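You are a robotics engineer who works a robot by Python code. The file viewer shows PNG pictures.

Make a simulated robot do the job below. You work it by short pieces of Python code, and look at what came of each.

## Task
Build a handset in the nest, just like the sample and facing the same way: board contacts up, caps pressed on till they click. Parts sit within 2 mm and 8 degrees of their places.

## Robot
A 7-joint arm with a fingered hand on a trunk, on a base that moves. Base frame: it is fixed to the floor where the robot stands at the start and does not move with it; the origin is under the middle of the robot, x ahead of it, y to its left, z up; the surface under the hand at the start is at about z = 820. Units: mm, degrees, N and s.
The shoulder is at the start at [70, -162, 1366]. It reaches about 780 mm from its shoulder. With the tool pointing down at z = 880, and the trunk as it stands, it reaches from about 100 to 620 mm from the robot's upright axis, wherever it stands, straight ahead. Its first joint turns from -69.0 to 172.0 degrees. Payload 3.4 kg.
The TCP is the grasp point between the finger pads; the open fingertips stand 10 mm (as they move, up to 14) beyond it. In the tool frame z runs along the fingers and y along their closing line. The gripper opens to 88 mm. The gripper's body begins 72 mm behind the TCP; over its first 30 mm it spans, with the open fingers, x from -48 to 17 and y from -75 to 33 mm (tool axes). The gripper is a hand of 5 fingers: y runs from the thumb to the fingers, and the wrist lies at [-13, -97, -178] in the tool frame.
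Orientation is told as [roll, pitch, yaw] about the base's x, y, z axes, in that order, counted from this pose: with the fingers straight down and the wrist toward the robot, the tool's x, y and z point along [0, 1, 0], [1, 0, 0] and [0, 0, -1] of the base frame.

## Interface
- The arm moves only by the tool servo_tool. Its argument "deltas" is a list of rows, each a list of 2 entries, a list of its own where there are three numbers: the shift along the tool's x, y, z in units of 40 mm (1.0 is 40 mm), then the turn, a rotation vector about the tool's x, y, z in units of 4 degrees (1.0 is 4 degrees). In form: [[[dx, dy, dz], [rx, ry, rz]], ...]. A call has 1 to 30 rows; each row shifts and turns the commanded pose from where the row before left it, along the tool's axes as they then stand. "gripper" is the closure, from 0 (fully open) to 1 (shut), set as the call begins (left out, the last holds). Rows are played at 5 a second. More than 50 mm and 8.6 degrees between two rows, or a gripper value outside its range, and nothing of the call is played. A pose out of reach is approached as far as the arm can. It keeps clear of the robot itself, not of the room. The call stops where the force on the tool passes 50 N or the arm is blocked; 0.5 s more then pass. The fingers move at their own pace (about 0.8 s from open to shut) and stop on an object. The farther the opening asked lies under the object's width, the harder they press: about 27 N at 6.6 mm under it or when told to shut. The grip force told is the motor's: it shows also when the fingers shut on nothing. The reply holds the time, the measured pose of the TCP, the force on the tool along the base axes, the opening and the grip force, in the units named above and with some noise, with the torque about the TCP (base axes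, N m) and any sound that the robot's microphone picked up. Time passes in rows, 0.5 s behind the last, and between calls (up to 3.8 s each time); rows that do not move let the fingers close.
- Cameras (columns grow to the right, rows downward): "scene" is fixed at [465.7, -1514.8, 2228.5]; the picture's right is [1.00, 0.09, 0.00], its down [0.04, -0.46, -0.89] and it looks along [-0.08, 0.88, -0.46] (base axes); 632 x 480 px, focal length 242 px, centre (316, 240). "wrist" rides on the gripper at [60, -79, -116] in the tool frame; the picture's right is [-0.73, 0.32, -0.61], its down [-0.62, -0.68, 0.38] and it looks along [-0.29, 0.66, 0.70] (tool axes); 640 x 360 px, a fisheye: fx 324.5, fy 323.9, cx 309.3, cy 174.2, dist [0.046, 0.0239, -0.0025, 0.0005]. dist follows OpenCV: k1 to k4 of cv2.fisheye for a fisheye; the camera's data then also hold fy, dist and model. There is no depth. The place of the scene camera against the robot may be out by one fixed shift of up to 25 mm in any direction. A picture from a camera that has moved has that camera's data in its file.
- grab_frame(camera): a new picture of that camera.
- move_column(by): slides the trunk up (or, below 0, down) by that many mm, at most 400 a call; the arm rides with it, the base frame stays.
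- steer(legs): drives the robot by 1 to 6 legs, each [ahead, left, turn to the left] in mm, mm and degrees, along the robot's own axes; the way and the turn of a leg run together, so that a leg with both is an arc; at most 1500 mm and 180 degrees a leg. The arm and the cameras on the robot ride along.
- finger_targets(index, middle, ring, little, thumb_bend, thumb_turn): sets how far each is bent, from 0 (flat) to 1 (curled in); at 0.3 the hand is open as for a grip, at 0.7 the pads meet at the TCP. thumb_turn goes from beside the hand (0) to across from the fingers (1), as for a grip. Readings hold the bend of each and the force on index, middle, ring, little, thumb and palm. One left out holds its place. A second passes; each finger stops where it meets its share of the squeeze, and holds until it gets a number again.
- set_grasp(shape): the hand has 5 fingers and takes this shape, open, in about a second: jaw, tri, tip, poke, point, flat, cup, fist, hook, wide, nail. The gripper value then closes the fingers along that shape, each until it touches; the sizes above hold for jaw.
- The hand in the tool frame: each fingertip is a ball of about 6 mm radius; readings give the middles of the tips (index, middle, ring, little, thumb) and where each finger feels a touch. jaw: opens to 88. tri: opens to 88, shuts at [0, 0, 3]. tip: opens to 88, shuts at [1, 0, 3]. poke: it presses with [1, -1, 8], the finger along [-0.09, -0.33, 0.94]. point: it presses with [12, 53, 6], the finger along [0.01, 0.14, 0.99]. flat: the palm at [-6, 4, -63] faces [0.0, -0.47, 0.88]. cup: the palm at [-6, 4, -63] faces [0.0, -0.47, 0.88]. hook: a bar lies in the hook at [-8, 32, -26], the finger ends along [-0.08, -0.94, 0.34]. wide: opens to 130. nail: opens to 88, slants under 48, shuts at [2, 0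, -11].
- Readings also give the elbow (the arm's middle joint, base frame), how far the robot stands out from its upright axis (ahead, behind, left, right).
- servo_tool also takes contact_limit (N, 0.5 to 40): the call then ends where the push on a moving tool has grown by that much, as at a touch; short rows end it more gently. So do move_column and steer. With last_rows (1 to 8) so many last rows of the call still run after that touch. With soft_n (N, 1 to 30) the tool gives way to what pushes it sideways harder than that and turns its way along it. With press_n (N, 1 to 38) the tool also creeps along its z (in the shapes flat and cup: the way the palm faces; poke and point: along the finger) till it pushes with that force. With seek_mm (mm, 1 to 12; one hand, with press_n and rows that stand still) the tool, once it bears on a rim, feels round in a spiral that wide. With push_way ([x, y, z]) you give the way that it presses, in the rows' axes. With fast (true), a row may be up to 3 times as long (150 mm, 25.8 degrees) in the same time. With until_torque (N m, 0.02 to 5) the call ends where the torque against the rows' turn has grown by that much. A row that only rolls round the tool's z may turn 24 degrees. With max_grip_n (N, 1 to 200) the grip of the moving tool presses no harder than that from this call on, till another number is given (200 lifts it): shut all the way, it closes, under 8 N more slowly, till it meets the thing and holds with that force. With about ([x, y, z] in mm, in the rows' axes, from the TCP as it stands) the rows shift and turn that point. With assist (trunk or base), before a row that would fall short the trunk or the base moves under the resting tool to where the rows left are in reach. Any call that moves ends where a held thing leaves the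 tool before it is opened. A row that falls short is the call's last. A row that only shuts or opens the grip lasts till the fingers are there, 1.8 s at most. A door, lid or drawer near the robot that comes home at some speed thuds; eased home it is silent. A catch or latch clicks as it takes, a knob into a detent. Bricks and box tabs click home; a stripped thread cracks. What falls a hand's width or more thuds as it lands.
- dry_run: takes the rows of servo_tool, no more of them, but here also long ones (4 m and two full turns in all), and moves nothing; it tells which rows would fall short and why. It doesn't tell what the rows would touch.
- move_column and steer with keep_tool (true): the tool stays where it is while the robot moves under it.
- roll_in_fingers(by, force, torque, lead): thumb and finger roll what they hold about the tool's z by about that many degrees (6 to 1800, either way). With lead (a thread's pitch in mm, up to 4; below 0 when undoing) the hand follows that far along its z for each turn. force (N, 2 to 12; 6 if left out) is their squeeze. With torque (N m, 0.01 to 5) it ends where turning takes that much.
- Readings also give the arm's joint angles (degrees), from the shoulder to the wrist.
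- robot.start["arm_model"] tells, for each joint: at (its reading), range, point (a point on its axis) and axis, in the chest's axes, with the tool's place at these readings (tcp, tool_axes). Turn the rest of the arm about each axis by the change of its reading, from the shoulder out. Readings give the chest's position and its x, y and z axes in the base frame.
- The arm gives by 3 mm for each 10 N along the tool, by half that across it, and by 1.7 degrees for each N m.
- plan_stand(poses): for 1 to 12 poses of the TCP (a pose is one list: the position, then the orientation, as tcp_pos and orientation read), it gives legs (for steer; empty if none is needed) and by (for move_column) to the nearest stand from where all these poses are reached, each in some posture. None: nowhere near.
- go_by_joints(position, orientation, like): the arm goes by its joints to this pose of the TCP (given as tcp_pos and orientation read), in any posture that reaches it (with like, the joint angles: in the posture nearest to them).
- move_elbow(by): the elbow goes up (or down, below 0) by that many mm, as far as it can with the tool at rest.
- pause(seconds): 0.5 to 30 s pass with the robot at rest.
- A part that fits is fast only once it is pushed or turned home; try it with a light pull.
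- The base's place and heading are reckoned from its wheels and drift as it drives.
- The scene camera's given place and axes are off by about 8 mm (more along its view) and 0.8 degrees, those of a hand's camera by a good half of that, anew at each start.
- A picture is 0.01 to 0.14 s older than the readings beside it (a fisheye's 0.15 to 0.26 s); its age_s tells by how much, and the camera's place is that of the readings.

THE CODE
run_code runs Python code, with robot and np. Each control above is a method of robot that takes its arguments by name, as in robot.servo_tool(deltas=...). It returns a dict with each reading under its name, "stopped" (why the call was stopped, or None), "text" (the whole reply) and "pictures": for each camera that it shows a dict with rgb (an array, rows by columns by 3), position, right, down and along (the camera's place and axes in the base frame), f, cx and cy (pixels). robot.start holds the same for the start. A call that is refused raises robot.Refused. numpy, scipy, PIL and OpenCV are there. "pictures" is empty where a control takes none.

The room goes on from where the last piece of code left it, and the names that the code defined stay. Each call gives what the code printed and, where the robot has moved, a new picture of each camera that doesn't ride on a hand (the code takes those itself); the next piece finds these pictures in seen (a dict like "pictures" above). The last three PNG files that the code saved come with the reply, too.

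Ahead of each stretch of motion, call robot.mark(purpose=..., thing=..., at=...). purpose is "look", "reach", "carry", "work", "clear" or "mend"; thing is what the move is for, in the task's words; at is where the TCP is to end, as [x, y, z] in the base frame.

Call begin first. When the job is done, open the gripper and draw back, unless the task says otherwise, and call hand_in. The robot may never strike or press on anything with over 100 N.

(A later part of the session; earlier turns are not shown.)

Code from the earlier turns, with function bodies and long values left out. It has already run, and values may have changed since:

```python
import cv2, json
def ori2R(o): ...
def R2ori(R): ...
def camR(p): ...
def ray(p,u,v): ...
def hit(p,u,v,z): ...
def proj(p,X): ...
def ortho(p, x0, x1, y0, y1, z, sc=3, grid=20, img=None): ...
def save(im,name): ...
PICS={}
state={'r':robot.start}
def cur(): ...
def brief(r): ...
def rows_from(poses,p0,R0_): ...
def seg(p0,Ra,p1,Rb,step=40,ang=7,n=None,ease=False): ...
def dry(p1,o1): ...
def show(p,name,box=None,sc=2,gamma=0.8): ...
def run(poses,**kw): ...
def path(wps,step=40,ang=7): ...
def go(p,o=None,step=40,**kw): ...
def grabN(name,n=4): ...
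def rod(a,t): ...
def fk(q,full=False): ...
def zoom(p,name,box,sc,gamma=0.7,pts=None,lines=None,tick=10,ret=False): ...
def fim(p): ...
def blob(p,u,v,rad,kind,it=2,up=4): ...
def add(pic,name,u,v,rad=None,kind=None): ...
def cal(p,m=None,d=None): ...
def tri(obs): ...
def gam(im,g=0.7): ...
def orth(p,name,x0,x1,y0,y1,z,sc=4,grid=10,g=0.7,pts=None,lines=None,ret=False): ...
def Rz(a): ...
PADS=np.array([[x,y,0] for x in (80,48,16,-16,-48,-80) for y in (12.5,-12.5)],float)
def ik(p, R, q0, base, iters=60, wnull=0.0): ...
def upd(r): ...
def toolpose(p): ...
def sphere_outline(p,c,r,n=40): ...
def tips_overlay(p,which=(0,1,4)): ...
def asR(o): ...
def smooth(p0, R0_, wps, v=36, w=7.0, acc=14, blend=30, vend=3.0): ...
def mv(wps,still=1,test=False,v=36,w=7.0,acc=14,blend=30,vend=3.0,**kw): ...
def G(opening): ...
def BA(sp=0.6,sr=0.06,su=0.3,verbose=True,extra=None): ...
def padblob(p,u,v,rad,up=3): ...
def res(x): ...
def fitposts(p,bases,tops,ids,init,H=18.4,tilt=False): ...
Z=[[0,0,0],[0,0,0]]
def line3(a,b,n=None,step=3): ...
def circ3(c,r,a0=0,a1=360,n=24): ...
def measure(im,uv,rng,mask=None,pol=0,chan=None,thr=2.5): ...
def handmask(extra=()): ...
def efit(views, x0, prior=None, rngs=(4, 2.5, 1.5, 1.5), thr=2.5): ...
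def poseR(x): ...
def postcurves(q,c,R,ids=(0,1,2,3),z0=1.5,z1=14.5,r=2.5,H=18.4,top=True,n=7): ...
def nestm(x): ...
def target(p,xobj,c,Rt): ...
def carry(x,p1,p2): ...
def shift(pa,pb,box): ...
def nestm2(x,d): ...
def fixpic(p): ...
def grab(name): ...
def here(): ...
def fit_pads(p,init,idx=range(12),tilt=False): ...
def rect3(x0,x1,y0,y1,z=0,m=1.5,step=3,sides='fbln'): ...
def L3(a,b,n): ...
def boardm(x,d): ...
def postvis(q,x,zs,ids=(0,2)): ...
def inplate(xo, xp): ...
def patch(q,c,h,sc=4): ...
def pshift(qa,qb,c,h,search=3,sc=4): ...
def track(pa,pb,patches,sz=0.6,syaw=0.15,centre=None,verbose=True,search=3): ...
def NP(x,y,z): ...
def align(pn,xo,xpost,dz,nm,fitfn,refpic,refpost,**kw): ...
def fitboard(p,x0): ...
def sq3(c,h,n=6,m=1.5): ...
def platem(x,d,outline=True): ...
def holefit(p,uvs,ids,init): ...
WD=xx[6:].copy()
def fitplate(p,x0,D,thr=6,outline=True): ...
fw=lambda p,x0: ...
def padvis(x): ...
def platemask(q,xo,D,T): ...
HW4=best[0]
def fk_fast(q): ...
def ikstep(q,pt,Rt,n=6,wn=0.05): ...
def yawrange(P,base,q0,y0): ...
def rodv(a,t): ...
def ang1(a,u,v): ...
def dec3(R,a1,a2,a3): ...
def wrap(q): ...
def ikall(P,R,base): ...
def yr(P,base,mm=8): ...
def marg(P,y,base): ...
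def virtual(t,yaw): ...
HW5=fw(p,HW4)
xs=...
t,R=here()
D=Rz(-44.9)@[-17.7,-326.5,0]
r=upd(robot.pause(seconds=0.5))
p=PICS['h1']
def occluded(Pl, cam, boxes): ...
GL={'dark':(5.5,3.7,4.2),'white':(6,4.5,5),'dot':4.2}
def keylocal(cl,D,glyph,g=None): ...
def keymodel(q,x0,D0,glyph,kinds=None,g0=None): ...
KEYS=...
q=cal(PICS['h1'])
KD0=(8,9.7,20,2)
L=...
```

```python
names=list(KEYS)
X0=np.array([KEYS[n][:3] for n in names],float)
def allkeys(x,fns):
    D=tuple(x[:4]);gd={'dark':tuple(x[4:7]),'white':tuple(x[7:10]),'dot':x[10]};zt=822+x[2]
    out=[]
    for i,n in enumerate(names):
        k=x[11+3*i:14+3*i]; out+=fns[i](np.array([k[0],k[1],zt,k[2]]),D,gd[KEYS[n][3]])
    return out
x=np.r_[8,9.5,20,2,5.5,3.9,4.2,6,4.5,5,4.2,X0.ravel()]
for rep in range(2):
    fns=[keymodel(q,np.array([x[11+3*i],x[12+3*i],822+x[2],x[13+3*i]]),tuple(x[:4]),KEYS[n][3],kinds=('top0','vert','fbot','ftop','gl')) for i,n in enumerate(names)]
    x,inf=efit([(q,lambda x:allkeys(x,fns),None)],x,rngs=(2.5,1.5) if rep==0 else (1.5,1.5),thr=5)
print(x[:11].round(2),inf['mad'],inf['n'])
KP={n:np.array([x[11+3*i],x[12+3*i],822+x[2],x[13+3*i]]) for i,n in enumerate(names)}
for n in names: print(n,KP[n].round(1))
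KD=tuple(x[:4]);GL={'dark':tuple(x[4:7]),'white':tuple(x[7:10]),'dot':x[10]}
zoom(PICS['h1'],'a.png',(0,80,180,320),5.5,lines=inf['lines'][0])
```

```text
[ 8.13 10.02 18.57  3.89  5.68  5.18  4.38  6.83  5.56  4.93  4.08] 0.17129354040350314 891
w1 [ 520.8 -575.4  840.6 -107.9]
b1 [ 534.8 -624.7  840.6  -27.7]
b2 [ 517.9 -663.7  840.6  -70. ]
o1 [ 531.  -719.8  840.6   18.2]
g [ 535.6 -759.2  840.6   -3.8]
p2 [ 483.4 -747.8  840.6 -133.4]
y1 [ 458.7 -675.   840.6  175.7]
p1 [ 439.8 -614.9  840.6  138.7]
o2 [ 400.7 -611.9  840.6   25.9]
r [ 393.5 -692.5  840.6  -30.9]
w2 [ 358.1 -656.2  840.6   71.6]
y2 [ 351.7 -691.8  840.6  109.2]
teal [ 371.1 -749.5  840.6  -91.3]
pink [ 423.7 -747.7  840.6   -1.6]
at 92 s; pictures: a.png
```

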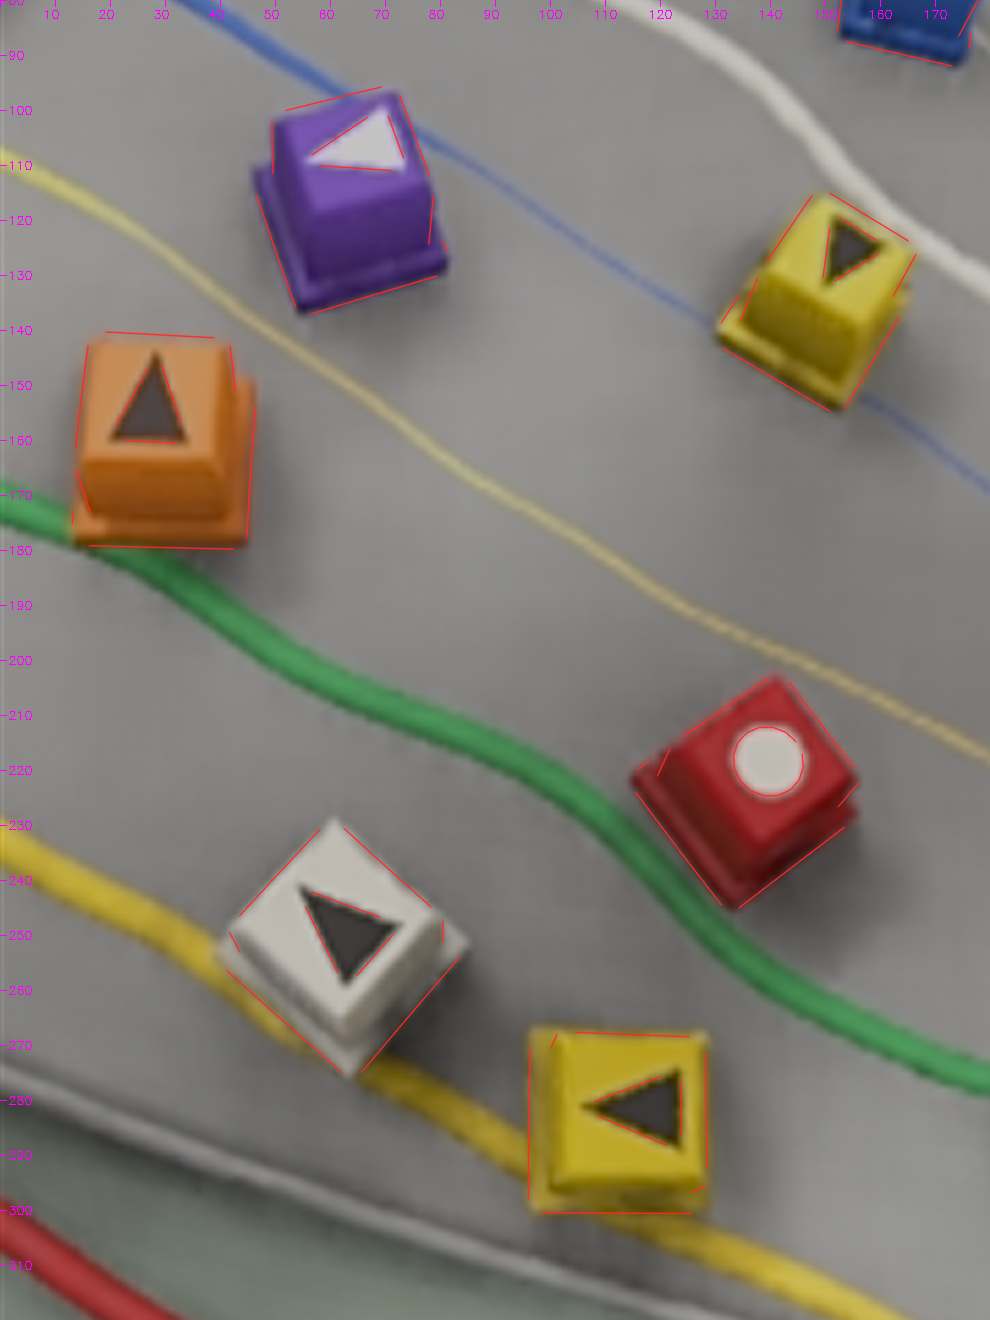

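```python
KD=(8.07,9.95,18.5,3.8);GL={'dark':(5.6,5.2,4.35),'white':(6.7,5.6,4.9),'dot':4.05}
def fitkey(p,x0,glyph,tilt=False,zs=1.0,mask=None,kinds=('top0','vert','fbot','ftop','gl'),rngs=(4,2.5,1.5,1.5),ts=0.3,thr=5):
    q=cal(p); x0=np.array(x0,float); 
    if len(x0)<6: x0=np.r_[x0,0,0]
    x=x0.copy()
    for rg in (rngs[:2],rngs[2:]):
        fn=keymodel(q,x,KD,glyph,kinds)
        x,inf=efit([(q,fn,mask)],x,rngs=rg,thr=thr,prior=lambda y:np.r_[(y[2]-x0[2])*0.4/zs,(y[4:6]-x0[4:6])*0.4/(3 if tilt else 0.01)])
    return x,inf
for n in names:
    x0=KP[n].copy();x0[:3]=hit(q,*proj(q,x0[:3]),842)
    KP[n]=fitkey(PICS['h1'],x0,KEYS[n][3],zs=0.01,rngs=(2,1.5,1.5,1.5))[0][:4]
print({n:KP[n].round(1).tolist() for n in names})
k=KP['r']
robot.mark(purpose='reach',thing='red key',at=[float(k[0]),float(k[1]),840.0])
r=mv([([k[0],k[1]-8,885],k[3]),([k[0],k[1],862],k[3])],gripper=G(32),v=30,still=1)
print(r['fingertips'])
p=grabN('k1',4); x,inf=fitkey(p,k,'dot');print(x.round(2),inf['mad'],inf['n'])
zoom(p,'a.png',(100,60,480,360),3.4,lines=inf['lines'][0]+tips_overlay(p,(0,4)))
```

```text
{'w1': [519.5, -576.1, 842.0, -107.9], 'b1': [533.4, -625.1, 842.0, -27.7], 'b2': [516.6, -663.8, 842.0, -69.9], 'o1': [529.6, -719.5, 842.0, 18.2], 'g': [534.2, -758.7, 842.0, -3.7], 'p2': [482.3, -747.3, 842.0, -133.4], 'y1': [457.8, -675.1, 842.0, 175.4], 'p1': [439.0, -615.4, 842.0, 138.7], 'o2': [400.2, -612.3, 842.0, 25.9], 'r': [393.1, -692.4, 842.0, -31.0], 'w2': [357.9, -656.4, 842.0, 71.6], 'y2': [351.5, -691.7, 842.0, 109.2], 'teal': [370.8, -749.0, 842.0, -91.3], 'pink': [423.0, -747.3, 842.0, -1.5]}
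t 94.3 stop None tcp [393.8, -691.5, 861.5] ori [0.0, -0.1, -30.7] F [-0.3, -0.3, -0.7] T [0.01, 0.0, 0.0] open 31.0 gf 0.1
  cam-tcp [ 393.8 -691.5  861.5] [  0.01  -0.19 -30.84] q [94.2, 127.4, -125.5, 125.1, 26.8, -54.3, 83.3]
[[-0.1, 20.4, 3.1], [-7.8, -2.6, -40.2], [-21.2, -5.8, -45.6], [-29.8, -7.4, -51.4], [-0.4, -20.9, 2.0]]
[ 393.51 -692.25  842.57  -30.45   -0.      0.  ] 0.19721135537653234 51
at 94 s; pictures: scene, a.png
```

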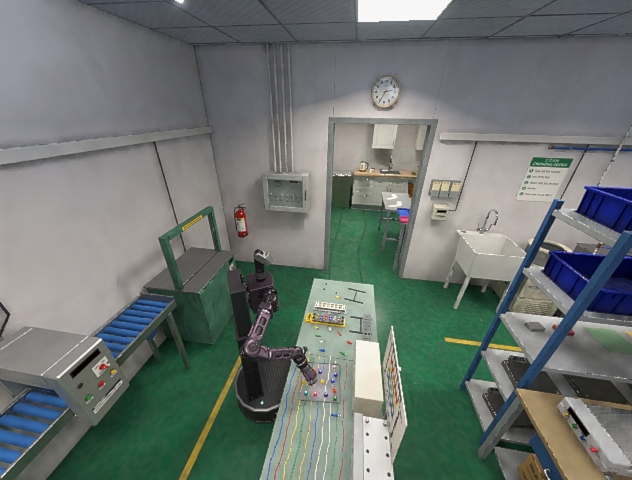

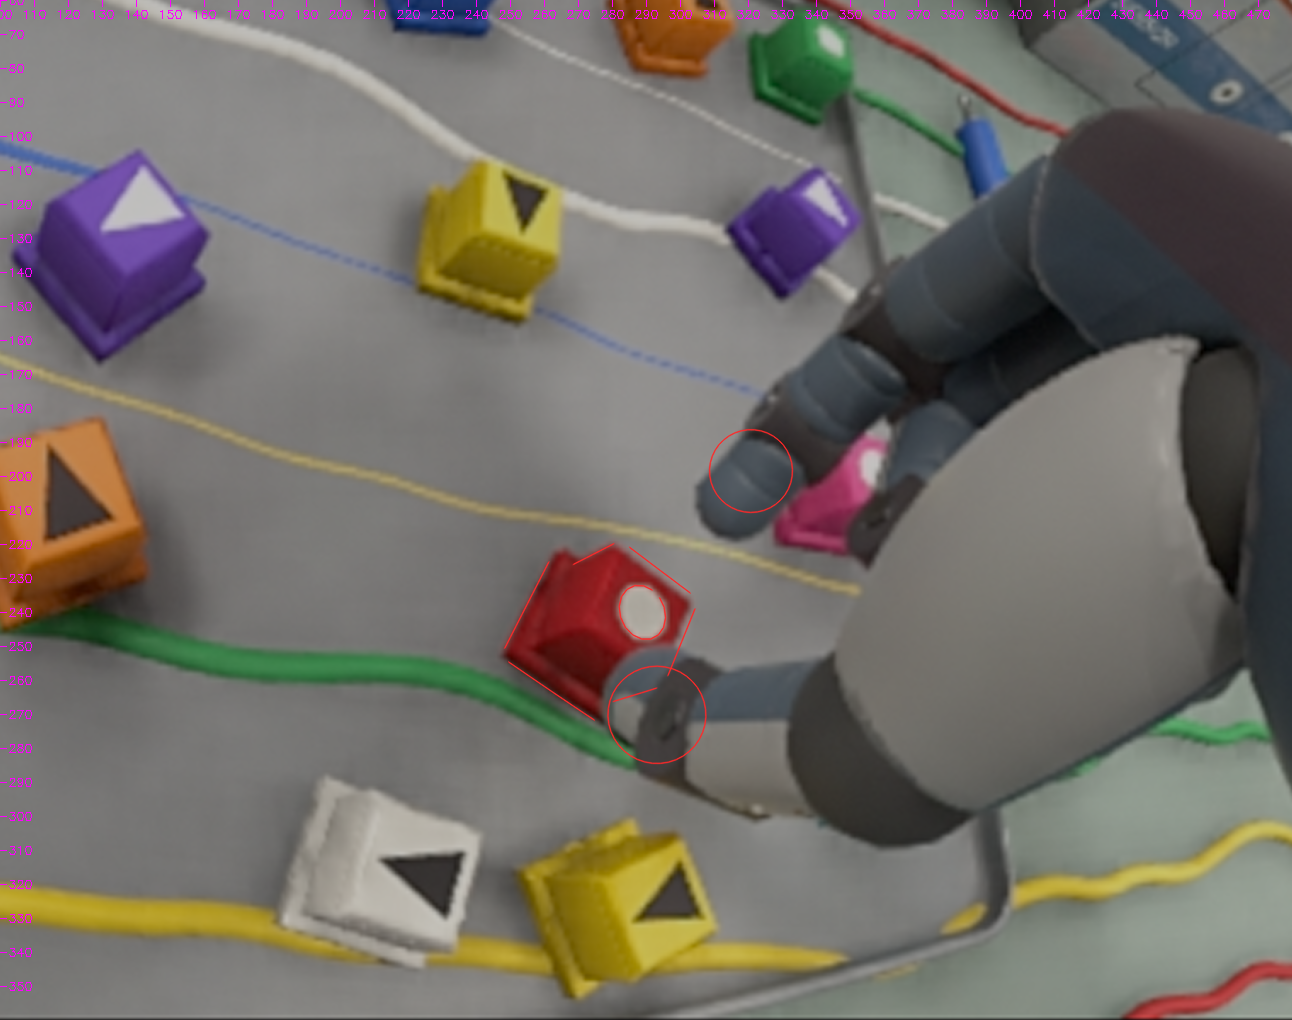

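```python
k=x.copy()
r=mv([([k[0],k[1],k[2]-2.0],k[3])],v=12,acc=7,vend=2,still=1,contact_limit=4)
print(r['fingertips'],r.get('touch'))
p=grabN('k2',4); x,inf=fitkey(p,k,'dot');print(x.round(2),inf['mad'],inf['n']);t,R=toolpose(p);print('in tool',(R.T@(x[:3]-t)).round(2))
zoom(p,'a.png',(240,150,400,310),7,lines=inf['lines'][0]+tips_overlay(p,(0,4)))
```

```text
t 95.9 stop None tcp [393.4, -693.3, 840.9] ori [-0.2, 0.3, -30.6] F [1.0, -0.3, -0.2] T [0.01, 0.0, 0.0] open 32.1 gf 0.0
  cam-tcp [ 393.4 -693.3  840.9] [ -0.24   0.27 -30.73] q [96.4, 126.1, -130.6, 122.4, 23.7, -52.5, 85.4]
[[0.2, 21.6, 2.7], [-7.8, -2.6, -40.2], [-21.2, -5.8, -45.6], [-29.8, -7.4, -51.4], [0.7, -21.6, 2.0]] None
[ 393.44 -692.49  842.89  -30.45   -0.      0.  ] 0.0956864668991532 46
in tool [ 0.71 -0.39 -1.99]
at 96 s; pictures: scene, a.png
```

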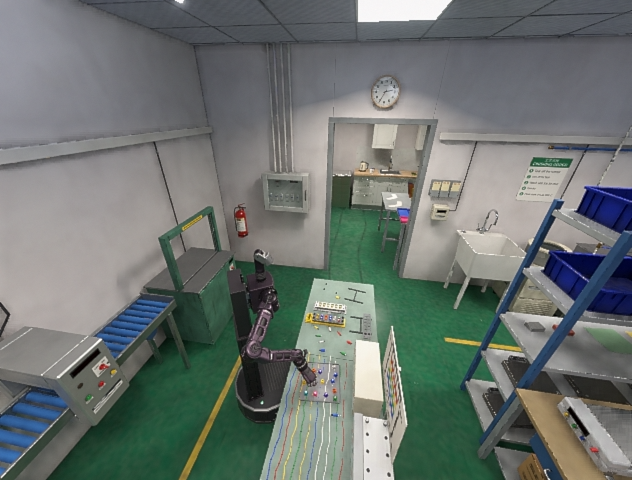

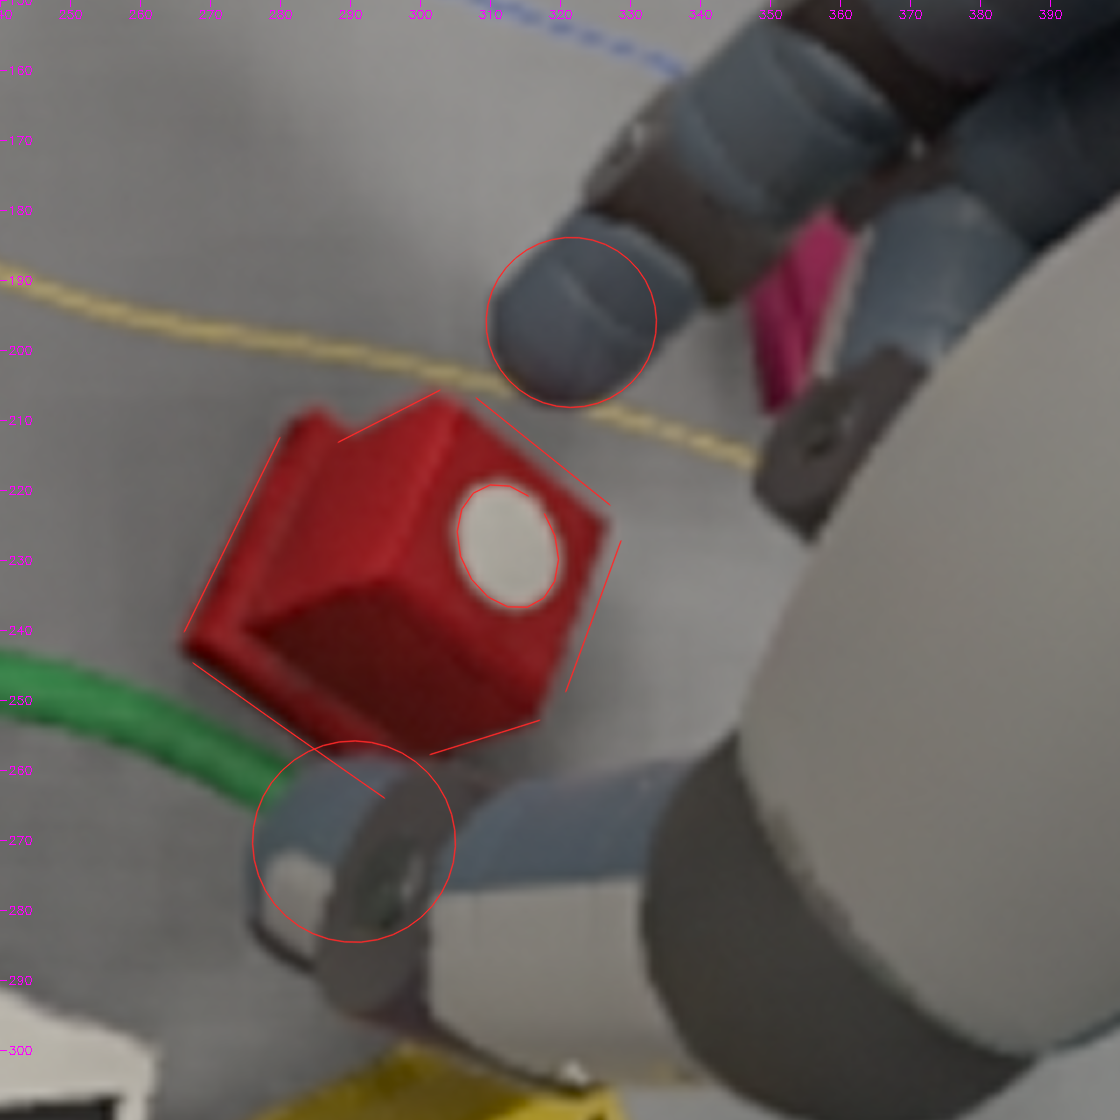

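```python
def keylocal(cl,D,glyph,g=None):
    a,f,H,F,rr,ab=D; cs=[]
    sides=[np.array(v,float) for v in ((1,0,0),(0,1,0),(-1,0,0),(0,-1,0))]
    vis=[cl@s>8 for s in sides]; visf=[cl@s>10 for s in sides]
    ez=np.array([0,0,1.])
    def sil(A,B,outw,n):
        t=(B-A)/np.linalg.norm(B-A);v=(A+B)/2-cl;nn=np.cross(t,v);nn/=np.linalg.norm(nn)
        if nn@outw<0: nn=-nn
        return L3(A+nn*rr,B+nn*rr,n)
    for i,s in enumerate(sides):
        t=np.cross(ez,s)
        if vis[i]: cs.append(('top1',L3(s*(a-0.3*rr)-t*5.5-ez*0.3*rr,s*(a-0.3*rr)+t*5.5-ez*0.3*rr,7)))
        else: cs.append(('top0',sil(s*(a-rr)-t*5.5-ez*rr,s*(a-rr)+t*5.5-ez*rr,s+ez,9)))
        j=(i+1)%4
        if vis[i]!=vis[j]: cs.append(('vert',sil((s+t)*(a+(ab-a)*0.15-rr)-ez*2.5,(s+t)*(a+(ab-a)*0.85-rr)-ez*13,s+t,9)))
        if visf[i]: cs.append(('fbot',L3(s*f-t*8-ez*H,s*f+t*8-ez*H,12)))
        else: cs.append(('ftop',L3(s*f-t*8.8-ez*(H-F),s*f+t*8.8-ez*(H-F),16)))
    g=GL[glyph] if g is None else g
    if glyph=='dot': cs.append(('gl',circ3((0,0,0),g if np.ndim(g)==0 else g[0],n=20)))
    else:
        A=np.array([g[0],0,0]);B=np.array([-g[1],g[2],0]);C=np.array([-g[1],-g[2],0])
        for u,v in ((A,B),(B,C),(C,A)): cs.append(('gl',L3(u+(v-u)*0.2,u+(v-u)*0.82,7)))
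    return cs
def keymodel(q,x0,D0,glyph,kinds=None,g0=None):
    cl=poseR(x0).T@(q['position']-x0[:3]); a,f,H,F=D0[:4]
    base=keylocal(cl,D0,glyph,g0); keep=[]
    for nm,k in base:
        ok=np.ones(len(k),bool)
        if nm in('ftop','fbot'): ok=~occluded(k,cl,[(np.array([-8.5,-8.5,-H+F+0.1]),np.array([8.5,8.5,0.3]))])
        if kinds and nm not in kinds: ok[:]=False
        keep.append(ok)
    def fn(x,D=D0,g=g0):
        R=poseR(x);out=[]
        for (nm,k),ok in zip(keylocal(cl,D,glyph,g) if (D is not D0 or g is not g0) else base,keep):
            if ok.sum()>=2: out.append(k[ok]@R.T+x[:3])
        return out
    return fn
def tipmask(p,extra=2.0):
    m=np.zeros((360,640),np.uint8);t,R=toolpose(p);q=cal(p)
    th=np.array(p['r']['fingertips'][4],float)
    # thumb: ball + shaft toward its base in the picture
    c=proj(q,t+R@th);rad=6*324/np.linalg.norm(t+R@th-q['position'])+extra
    cv2.circle(m,tuple(np.round(c).astype(int)),int(round(rad)),1,-1)
    cv2.fillPoly(m,[np.array([c+[0,-rad+1],(338,c[1]-rad-2),(345,240),(356,215),(375,190),(640,100),(640,360),(400,312),(320,312),c+[0,rad+6]],np.int32)],1)
    return m>0
items=[('k2','r'),('k1','p1'),('k1','y1'),('k1','y2'),('k1','o2'),('k1','p2')]
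KD=(7.7,9.95,18.5,3.8,1.2,8.0)
X0=[]
for pn,n in items:
    x,inf=fitkey(PICS[pn],KP[n]+[0.4,0,0.7,0],KEYS[n][3],zs=0.05,mask=tipmask(PICS[pn]));X0.append(x[:4])
xx=np.r_[KD,GL['dark'],GL['white'],GL['dot'],np.array(X0)[:,[0,1,3]].ravel()]
zs={'k2':842.9,'k1':842.6}
for rep in range(2):
    def mk(i):
        pn,n=items[i];qq=cal(PICS[pn])
        pose=lambda x:np.array([x[13+3*i],x[14+3*i],zs[pn],x[15+3*i]])
        fn=keymodel(qq,pose(xx),tuple(xx[:6]),KEYS[n][3],kinds=('top0','vert','fbot','ftop','gl'))
        return (qq,lambda x:fn(pose(x),tuple(x[:6]),{'dark':tuple(x[6:9]),'white':tuple(x[9:12]),'dot':x[12]}[KEYS[n][3]]),tipmask(PICS[pn]))
    xx,inf=efit([mk(i) for i in range(len(items))],xx,rngs=(2,1.5),thr=4)
print(xx[:13].round(2),inf['sd'][:13].round(2),inf['mad'],inf['n'])
a=zoom(PICS['k2'],'',(255,190,345,280),7,lines=inf['lines'][0],ret=True);b=zoom(PICS['k1'],'',(90,85,180,175),7,lines=inf['lines'][1],ret=True)
c=zoom(PICS['k1'],'',(200,85,290,175),7,lines=inf['lines'][2],ret=True);d=zoom(PICS['k1'],'',(240,270,330,360),7,lines=inf['lines'][3],ret=True)
save(np.vstack([np.hstack([a,b]),np.hstack([c,d])]),'a.png')
```

```text
[ 8.31  9.72 18.9   5.11  3.33  9.16  5.76  5.08  4.39  6.19  5.53  4.78  4.06] [0.14 0.07 0.19 0.48 0.4  0.11 0.26 0.07 0.11 0.41 0.09 0.17 0.05] 0.19605834645882889 487
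at 96 s; pictures: a.png
```

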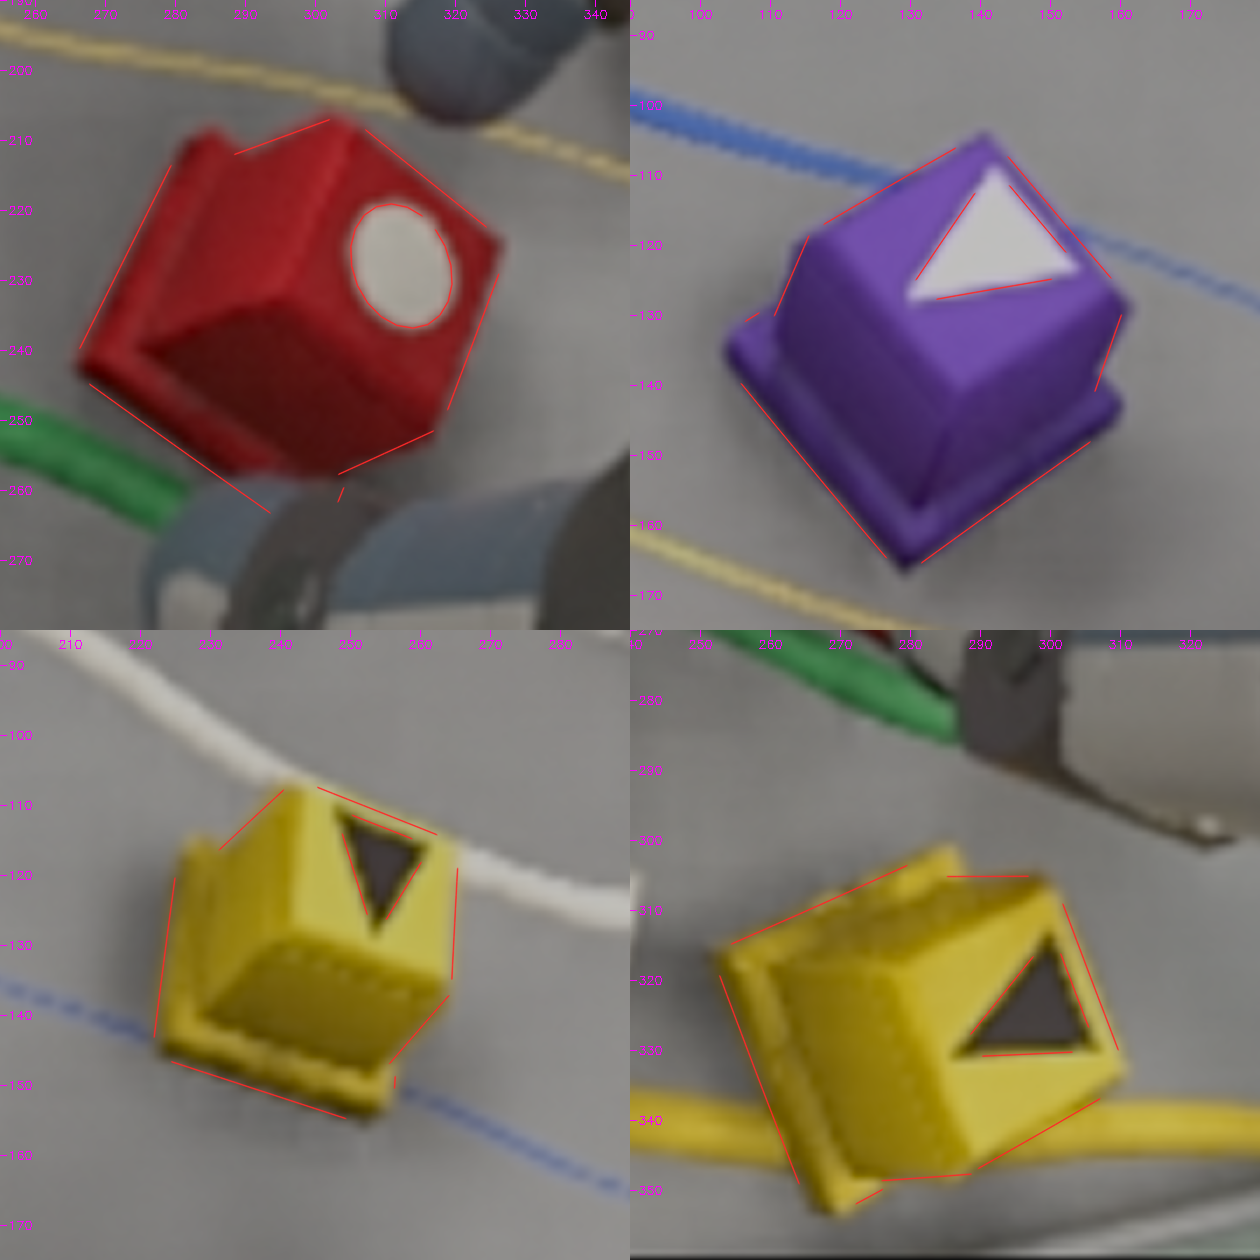

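```python
xA=xx.copy()
xx[[0,4,5]]=[7.4,1.0,8.2]
for rep in range(2):
    xx,inf=efit([mk(i) for i in range(len(items))],xx,rngs=(2,1.5),thr=4,prior=lambda x:np.array([(x[4]-1.0)*50]))
print(xx[:13].round(2),inf['sd'][:13].round(2),inf['mad'],inf['n'])
KD=tuple(xx[:6]);GL={'dark':tuple(xx[6:9]),'white':tuple(xx[9:12]),'dot':xx[12]}
def intool(p,x):
    t,R=toolpose(p); Ro=R.T@poseR(x); 
    # key axes in tool frame: tilt of the key's up axis, yaw mod 90
    up=-Ro[:,2]; yaw=(np.degrees(np.arctan2(Ro[0,0],Ro[1,0]))+45)%90-45
    return 'top %s foot %s yaw %.1f'%((R.T@(x[:3]-t)).round(2),(R.T@(x[:3]-poseR(x)[:,2]*19-t)).round(2),yaw)
p=PICS['k2'];x2,inf=fitkey(p,np.r_[xx[13:15],842.9,xx[15]],'dot',tilt=True,zs=0.5,mask=tipmask(p),rngs=(2,1.5,1.5,1.5));print(x2.round(2),inf['sd'].round(2),intool(p,x2))
r=upd(robot.servo_tool(deltas=[Z]*3,gripper=1.0,max_grip_n=10)); print(r['fingertips'],r.get('touch'),r['finger forces'])
p=grabN('k3',4);x3,inf=fitkey(p,x2,'dot',tilt=True,zs=0.5,mask=tipmask(p));print(x3.round(2),inf['mad'],inf['n'],inf['sd'].round(2),intool(p,x3))
zoom(p,'a.png',(240,150,400,310),7,lines=inf['lines'][0]+tips_overlay(p,(0,4)))
```

```text
[ 7.47  9.78 18.62  4.65  1.    8.61  5.53  5.29  4.42  6.02  5.67  4.79  4.05] [0.04 0.07 0.17 0.44 0.01 0.07 0.24 0.07 0.11 0.39 0.08 0.17 0.06] 0.18640938764006795 483
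[ 394.08 -693.86  840.89  -30.8     0.9     1.44] [0.16 0.37 0.44 0.65 0.47 0.55] top [-0.14  0.87  0.01] foot [ 0.24  0.49 19.  ] yaw -0.1
t 98.1 stop None tcp [393.4, -693.3, 841.0] ori [-0.2, 0.3, -30.6] F [-0.2, -1.1, 0.0] T [-0.01, -0.03, 0.0] open 11.1 gf 10.0
[[1.7, 9.4, 3.6], [-8.3, -3.0, -47.5], [-21.2, -5.9, -52.3], [-30.2, -6.9, -56.8], [0.6, -14.2, 2.2]] [[1.0, 5.6, 2.5], None, None, None, [-0.4, -9.3, 2.5]] [9.6, 0.1, 0.1, 0.0, 9.6, 0.0]
[ 392.52 -692.44  841.89  -29.27    0.83    0.74] 0.17048207511381056 56 [0.2  0.4  0.49 0.71 0.47 0.67] top [ 0.28 -1.2  -0.89] foot [ 0.63 -1.37 18.11] yaw 1.5
at 98 s; pictures: scene, a.png
```

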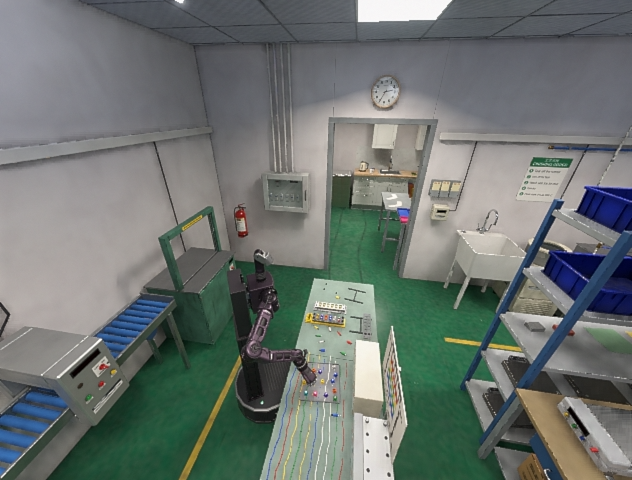

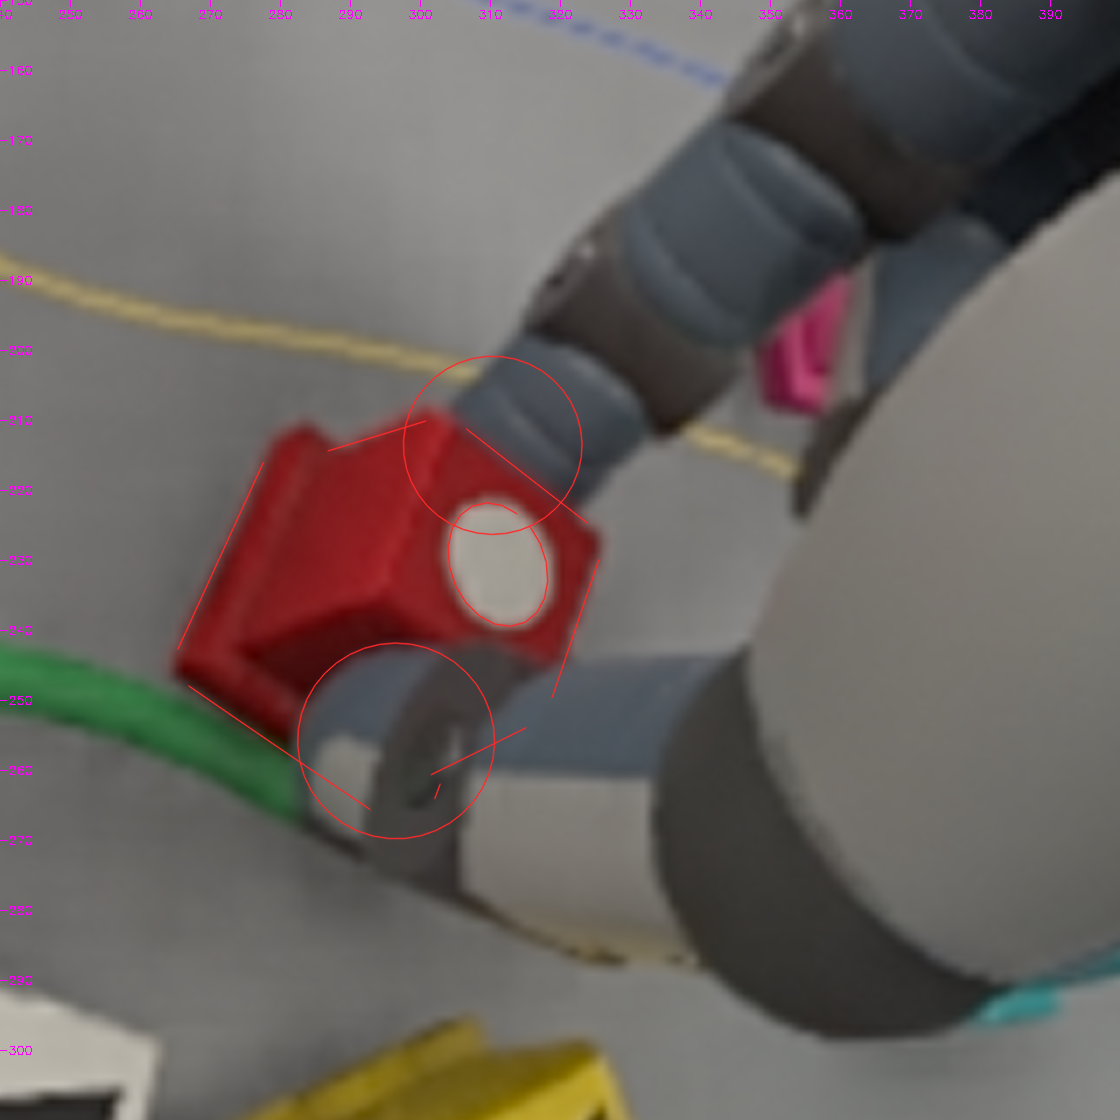

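```python
x3,inf=fitkey(PICS['k3'],np.r_[x3[:2],842.8,x3[3]],'dot',tilt=True,zs=0.02,mask=tipmask(PICS['k3']));print(x3.round(2),intool(PICS['k3'],x3))
FR=np.array([475.7,-71.0,852.6,176.55])  # frame top pose (x axis toward the robot)
def slot(fr,row,side):
    # row: +80 far ... -80 near ; side +1 left
    return fr[:3]+Rz(fr[3]-180)@[row,12.5*side,0]
c=slot(FR,80,-1); t,R=here()
robot.mark(purpose='carry',thing='red key',at=[float(c[0]),float(c[1]),864.0])
r=mv([([t[0],t[1],905],-30.7),([c[0],c[1]-10,915],-3.5),([c[0],c[1],890],-3.5)],v=45,w=7,acc=16,blend=30,still=2)
print(r['fingertips'],r.get('touch'),r['finger forces'])
p=grabN('k4',4); show(p,'a.png')
```

```text
[ 392.2  -691.73  842.8   -29.39    0.41    0.27] top [ 0.73 -1.84 -1.79] foot [ 0.94 -1.84 17.21] yaw 1.4
DRY 21 would fall short: row 13, 14, 15, 16, 17, 18 (row 13: joint 1, 2 at its end (1 is at the shoulder); short by 44.0 mm and 2.0 degrees; another posture of the arm reaches the last pose; with assist the robot looks for a place from which the rows are in reach)

Traceback (most recent call last):
  File "code76", line 9, in <module>
    r=mv([([t[0],t[1],905],-30.7),([c[0],c[1]-10,915],-3.5),([c[0],c[1],890],-3.5)],v=45,w=7,acc=16,blend=30,still=2)
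  File "code19", line 45, in mv
    raise RuntimeError('not in reach')
RuntimeError: not in reach
at 98 s; pictures: scene
```

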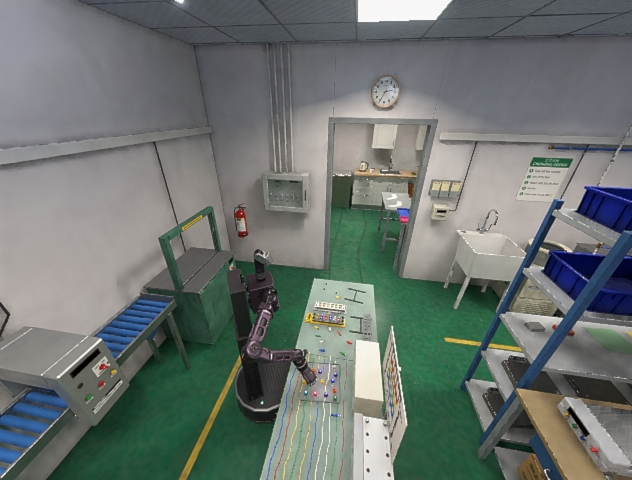

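```python
def drytest(wps,p0=None,R0_=None,**kw):
    if p0 is None: p0,R0_=here()
    poses=smooth(p0,R0_,wps,**{**dict(v=45,w=7,acc=16,blend=60),**kw})
    rows=rows_from(poses,p0,R0_)
    if len(rows)>30: 
        poses=poses[1::2]+[poses[-1]]; rows=rows_from(poses,p0,R0_)
    d=robot.dry_run(deltas=rows); return d['text'].split('fingertips')[0].strip(),len(rows),d
for via in [([520,-450,915],-15),([560,-450,915],-15),([560,-450,915],10),([580,-400,915],20),([540,-500,905],-30)]:
    tx,n,d=drytest([([t[0],t[1],900],-30.7),via,([c[0],c[1]-10,910],-3.5),([c[0],c[1],890],-3.5)]); print(via,n,tx)
print(d.keys())
B_=(-22,-333,27.9,1186)
def swmap(P,yaw,base=None):
    o=ikall(P,ori2R([0,0,yaw]),base or B_)
    if o is None: return 'none'
    return ''.join('#' if m>15 else '+' if m>5 else '.' if m>0 else ' ' for m in o[0][::1][:60])
def swof(r,base=None):
    o=ikall(r['tcp_pos'],ori2R(r['orientation']),base or B_);k=np.abs(o[1]-r['joint angles']).sum(1).argmin();return k
print('now',swof(state['r']))
for P,y in [((393,-693,900),-30),((440,-520,910),-20),((480,-380,910),-14),((520,-230,910),-8),((555,-89,900),-3.5),((560,-450,915),-15),((555,-89,865),-3.5),((395,-55,865),-3.5),((475,-60,865),-3.5),((475,-60,865),87)]:
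    print(str(P).ljust(18),str(y).ljust(5),'|'+swmap(P,y)+'|')
```

```text
([520, -450, 915], -15) 19 every row is in reach
([560, -450, 915], -15) 20 every row is in reach
([560, -450, 915], 10) 20 every row is in reach
([580, -400, 915], 20) 20 every row is in reach
([540, -500, 905], -30) 20 every row is in reach
dict_keys(['stopped', 'text', 'every row is in reach', 'fingertips at the last pose, as now bent (base frame)', 'pictures'])
now 23
(393, -693, 900)   -30   |. .++#######################+++++++++...                    |
(440, -520, 910)   -20   |   .+++++++++++++++++++++...                                |
(480, -380, 910)   -14   |         ...++++++.....                                     |
(520, -230, 910)   -8    |              ..++++++...                                   |
(555, -89, 900)    -3.5  |           ..++++####++++++....                             |
(560, -450, 915)   -15   |     ..+++++#####++++++++++++...                            |
(555, -89, 865)    -3.5  |            ..+++#####+++++++.....                          |
(395, -55, 865)    -3.5  |          ..+++++++...                                      |
(475, -60, 865)    -3.5  |           ..++++#+++++...                                  |
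(475, -60, 865)    87    |            ..++++##########################++              |
at 98 s; pictures: scene
```

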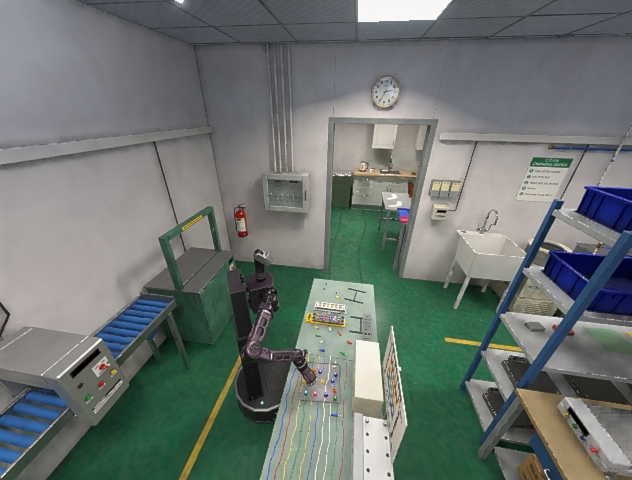

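```python
robot.mark(purpose='carry',thing='red key',at=[float(c[0]),float(c[1]),864.0])
r=mv([([t[0],t[1],900],-30.7),([550,-450,912],-10),([c[0],c[1]-10,910],-3.5),([c[0],c[1],890],-3.5)],v=45,w=7,acc=16,blend=60,still=2)
print(r['fingertips'],r.get('touch'),r['finger forces'],swof(r))
p=grabN('k4',4); show(p,'a.png')
```

```text
t 103.6 stop None tcp [551.8, -88.1, 890.7] ori [0.0, 0.1, -3.4] F [-0.3, 0.3, 0.1] T [0.01, -0.01, 0.02] open 10.0 gf 10.1
  cam-tcp [551.8 -88.1 890.7] [ 0.08  0.02 -3.5 ] q [90.4, 12.0, -115.9, 71.4, 59.4, -70.1, 104.2]
[[0.7, 10.6, 4.1], [-8.3, -2.1, -50.2], [-21.4, -3.6, -55.4], [-30.9, -5.4, -59.4], [0.6, -13.2, 2.6]] [[0.7, 6.8, 3.6], None, None, None, [-0.2, -8.7, 2.0]] [9.3, 0.0, 0.0, 0.0, 9.4, 0.0] 22
at 104 s; pictures: scene, a.png
```

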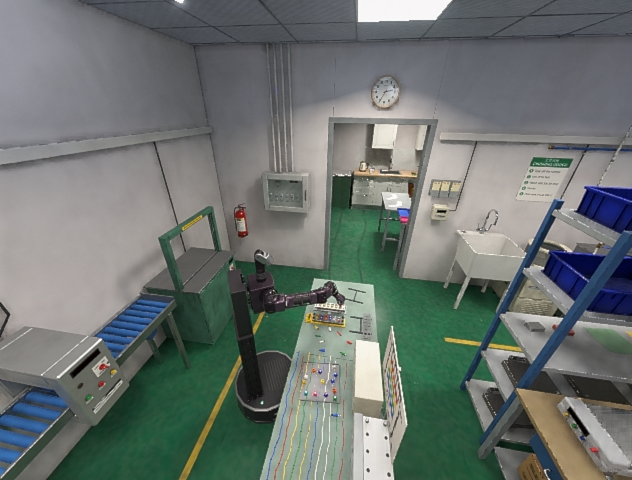

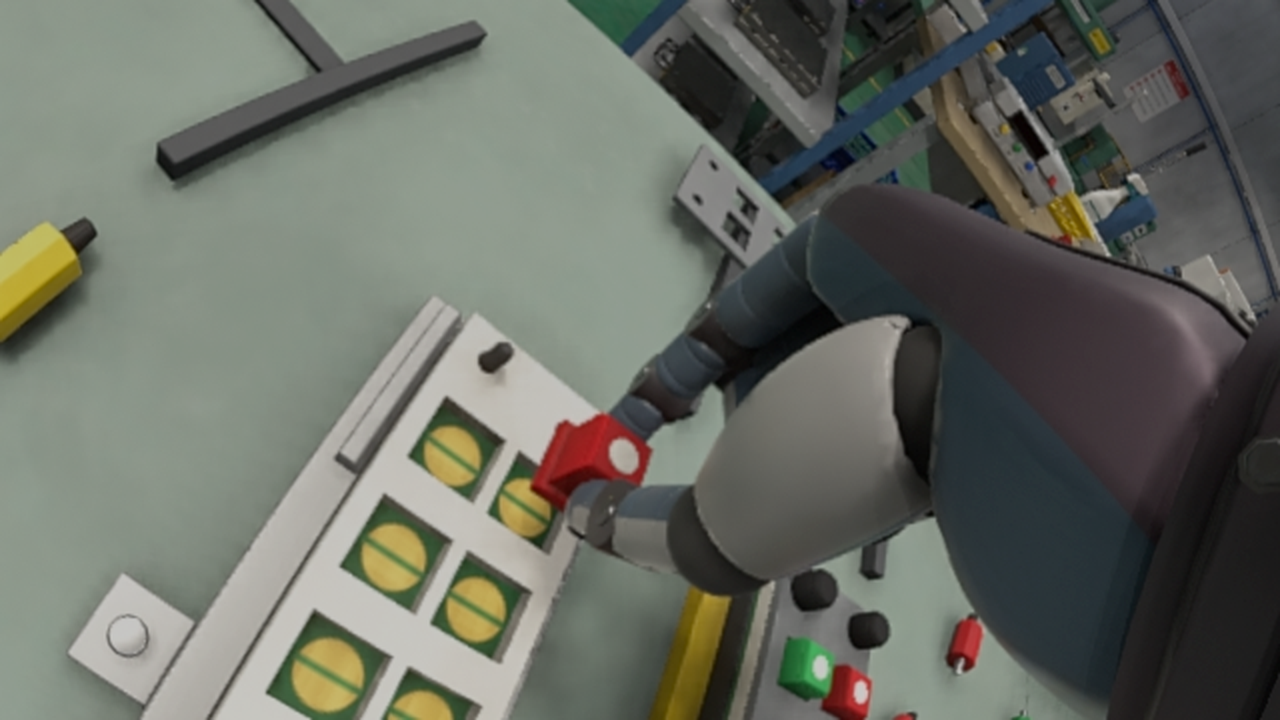

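```python
def keymask(q,x,pad=2.0):
    R=poseR(x);P=np.array([(sx*h,sy*h,z) for sx in(1,-1) for sy in(1,-1) for h,z in((7.8,0),(10,-14.5),(10,-19))],float)@R.T+x[:3]
    m=np.zeros((360,640),np.uint8);cv2.fillConvexPoly(m,cv2.convexHull(np.round(proj(q,P)).astype(np.int32)),1)
    k=int(2*pad+1);return cv2.dilate(m,np.ones((k,k),np.uint8))>0
def pinchmask(p):
    m=tipmask(p,3).astype(np.uint8);t,R=toolpose(p);q=cal(p)
    ix=np.array(p['r']['fingertips'][0],float);c=proj(q,t+R@ix)
    cv2.circle(m,tuple(np.round(c).astype(int)),15,1,-1)
    cv2.fillPoly(m,[np.array([c+[-11,-11],(315,180),(340,145),(400,90),(640,60),(640,200),(360,215),c+[11,11]],np.int32)],1)
    return m>0
PLACED={}
def seatedpose(fr,row,side): return np.r_[slot(fr,row,side)+[0,0,14],fr[3]]
def fitframe(p,fr0,held=None,rngs=(6,4,2.5,1.5,1.5),tilt=False):
    q=cal(p);x=np.r_[fr0[:4],0,0]
    for rg in (rngs[:2],rngs[2:]):
        M=pinchmask(p)
        if held is not None: M=M|keymask(q,held)
        for (row,side) in PLACED: M=M|keymask(q,seatedpose(x,row,side),1.5)
        def fn(y):
            R=poseR(y)
            cs=[k for pc in PADS for k in sq3(pc,WD[0],n=8,m=1.8)]
            return [k@R.T+y[:3] for k in cs]
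        x,inf=efit([(q,fn,M)],x,rngs=rg,thr=9,prior=lambda y:y[4:6]*(0.4/0.3 if tilt else 100))
    return x,inf
p=PICS['k4'];q=cal(p)
xk,ink=fitkey(p,carry(x3,PICS['k3'],p),'dot',tilt=True,zs=0.02,mask=tipmask(p));print(xk.round(2),ink['mad'],ink['n'],intool(p,xk))
# first guess from the far left post
h=hit(q,245.2,180.7,852.6);g0=FR.copy();g0[:2]+=(h-(FR[:3]+Rz(FR[3]-180)@[107,18,0]))[:2];print(g0)
fr,inf=fitframe(p,g0,xk);print(fr.round(2),inf['mad'],inf['n'],inf['sd'].round(2))
zoom(p,'a.png',(110,140,380,360),5,lines=inf['lines'][0]+ink['lines'][0])
zoom(p,'b.png',(320,270,460,360),9,gamma=0.55)
```

```text
[551.42 -86.88 892.49  -2.76   0.79   3.23] 0.18652684442325496 60 top [ 1.19 -0.45 -1.79] foot [ 1.41 -1.52 17.18] yaw 0.8
[470.88452375 -71.70354872 852.6        176.55      ]
[470.99 -71.56 851.4  176.74  -0.    -0.  ] 0.09322522622291177 158 [0.05 0.06 0.14 0.05 0.   0.  ]
at 104 s; pictures: a.png, b.png
```

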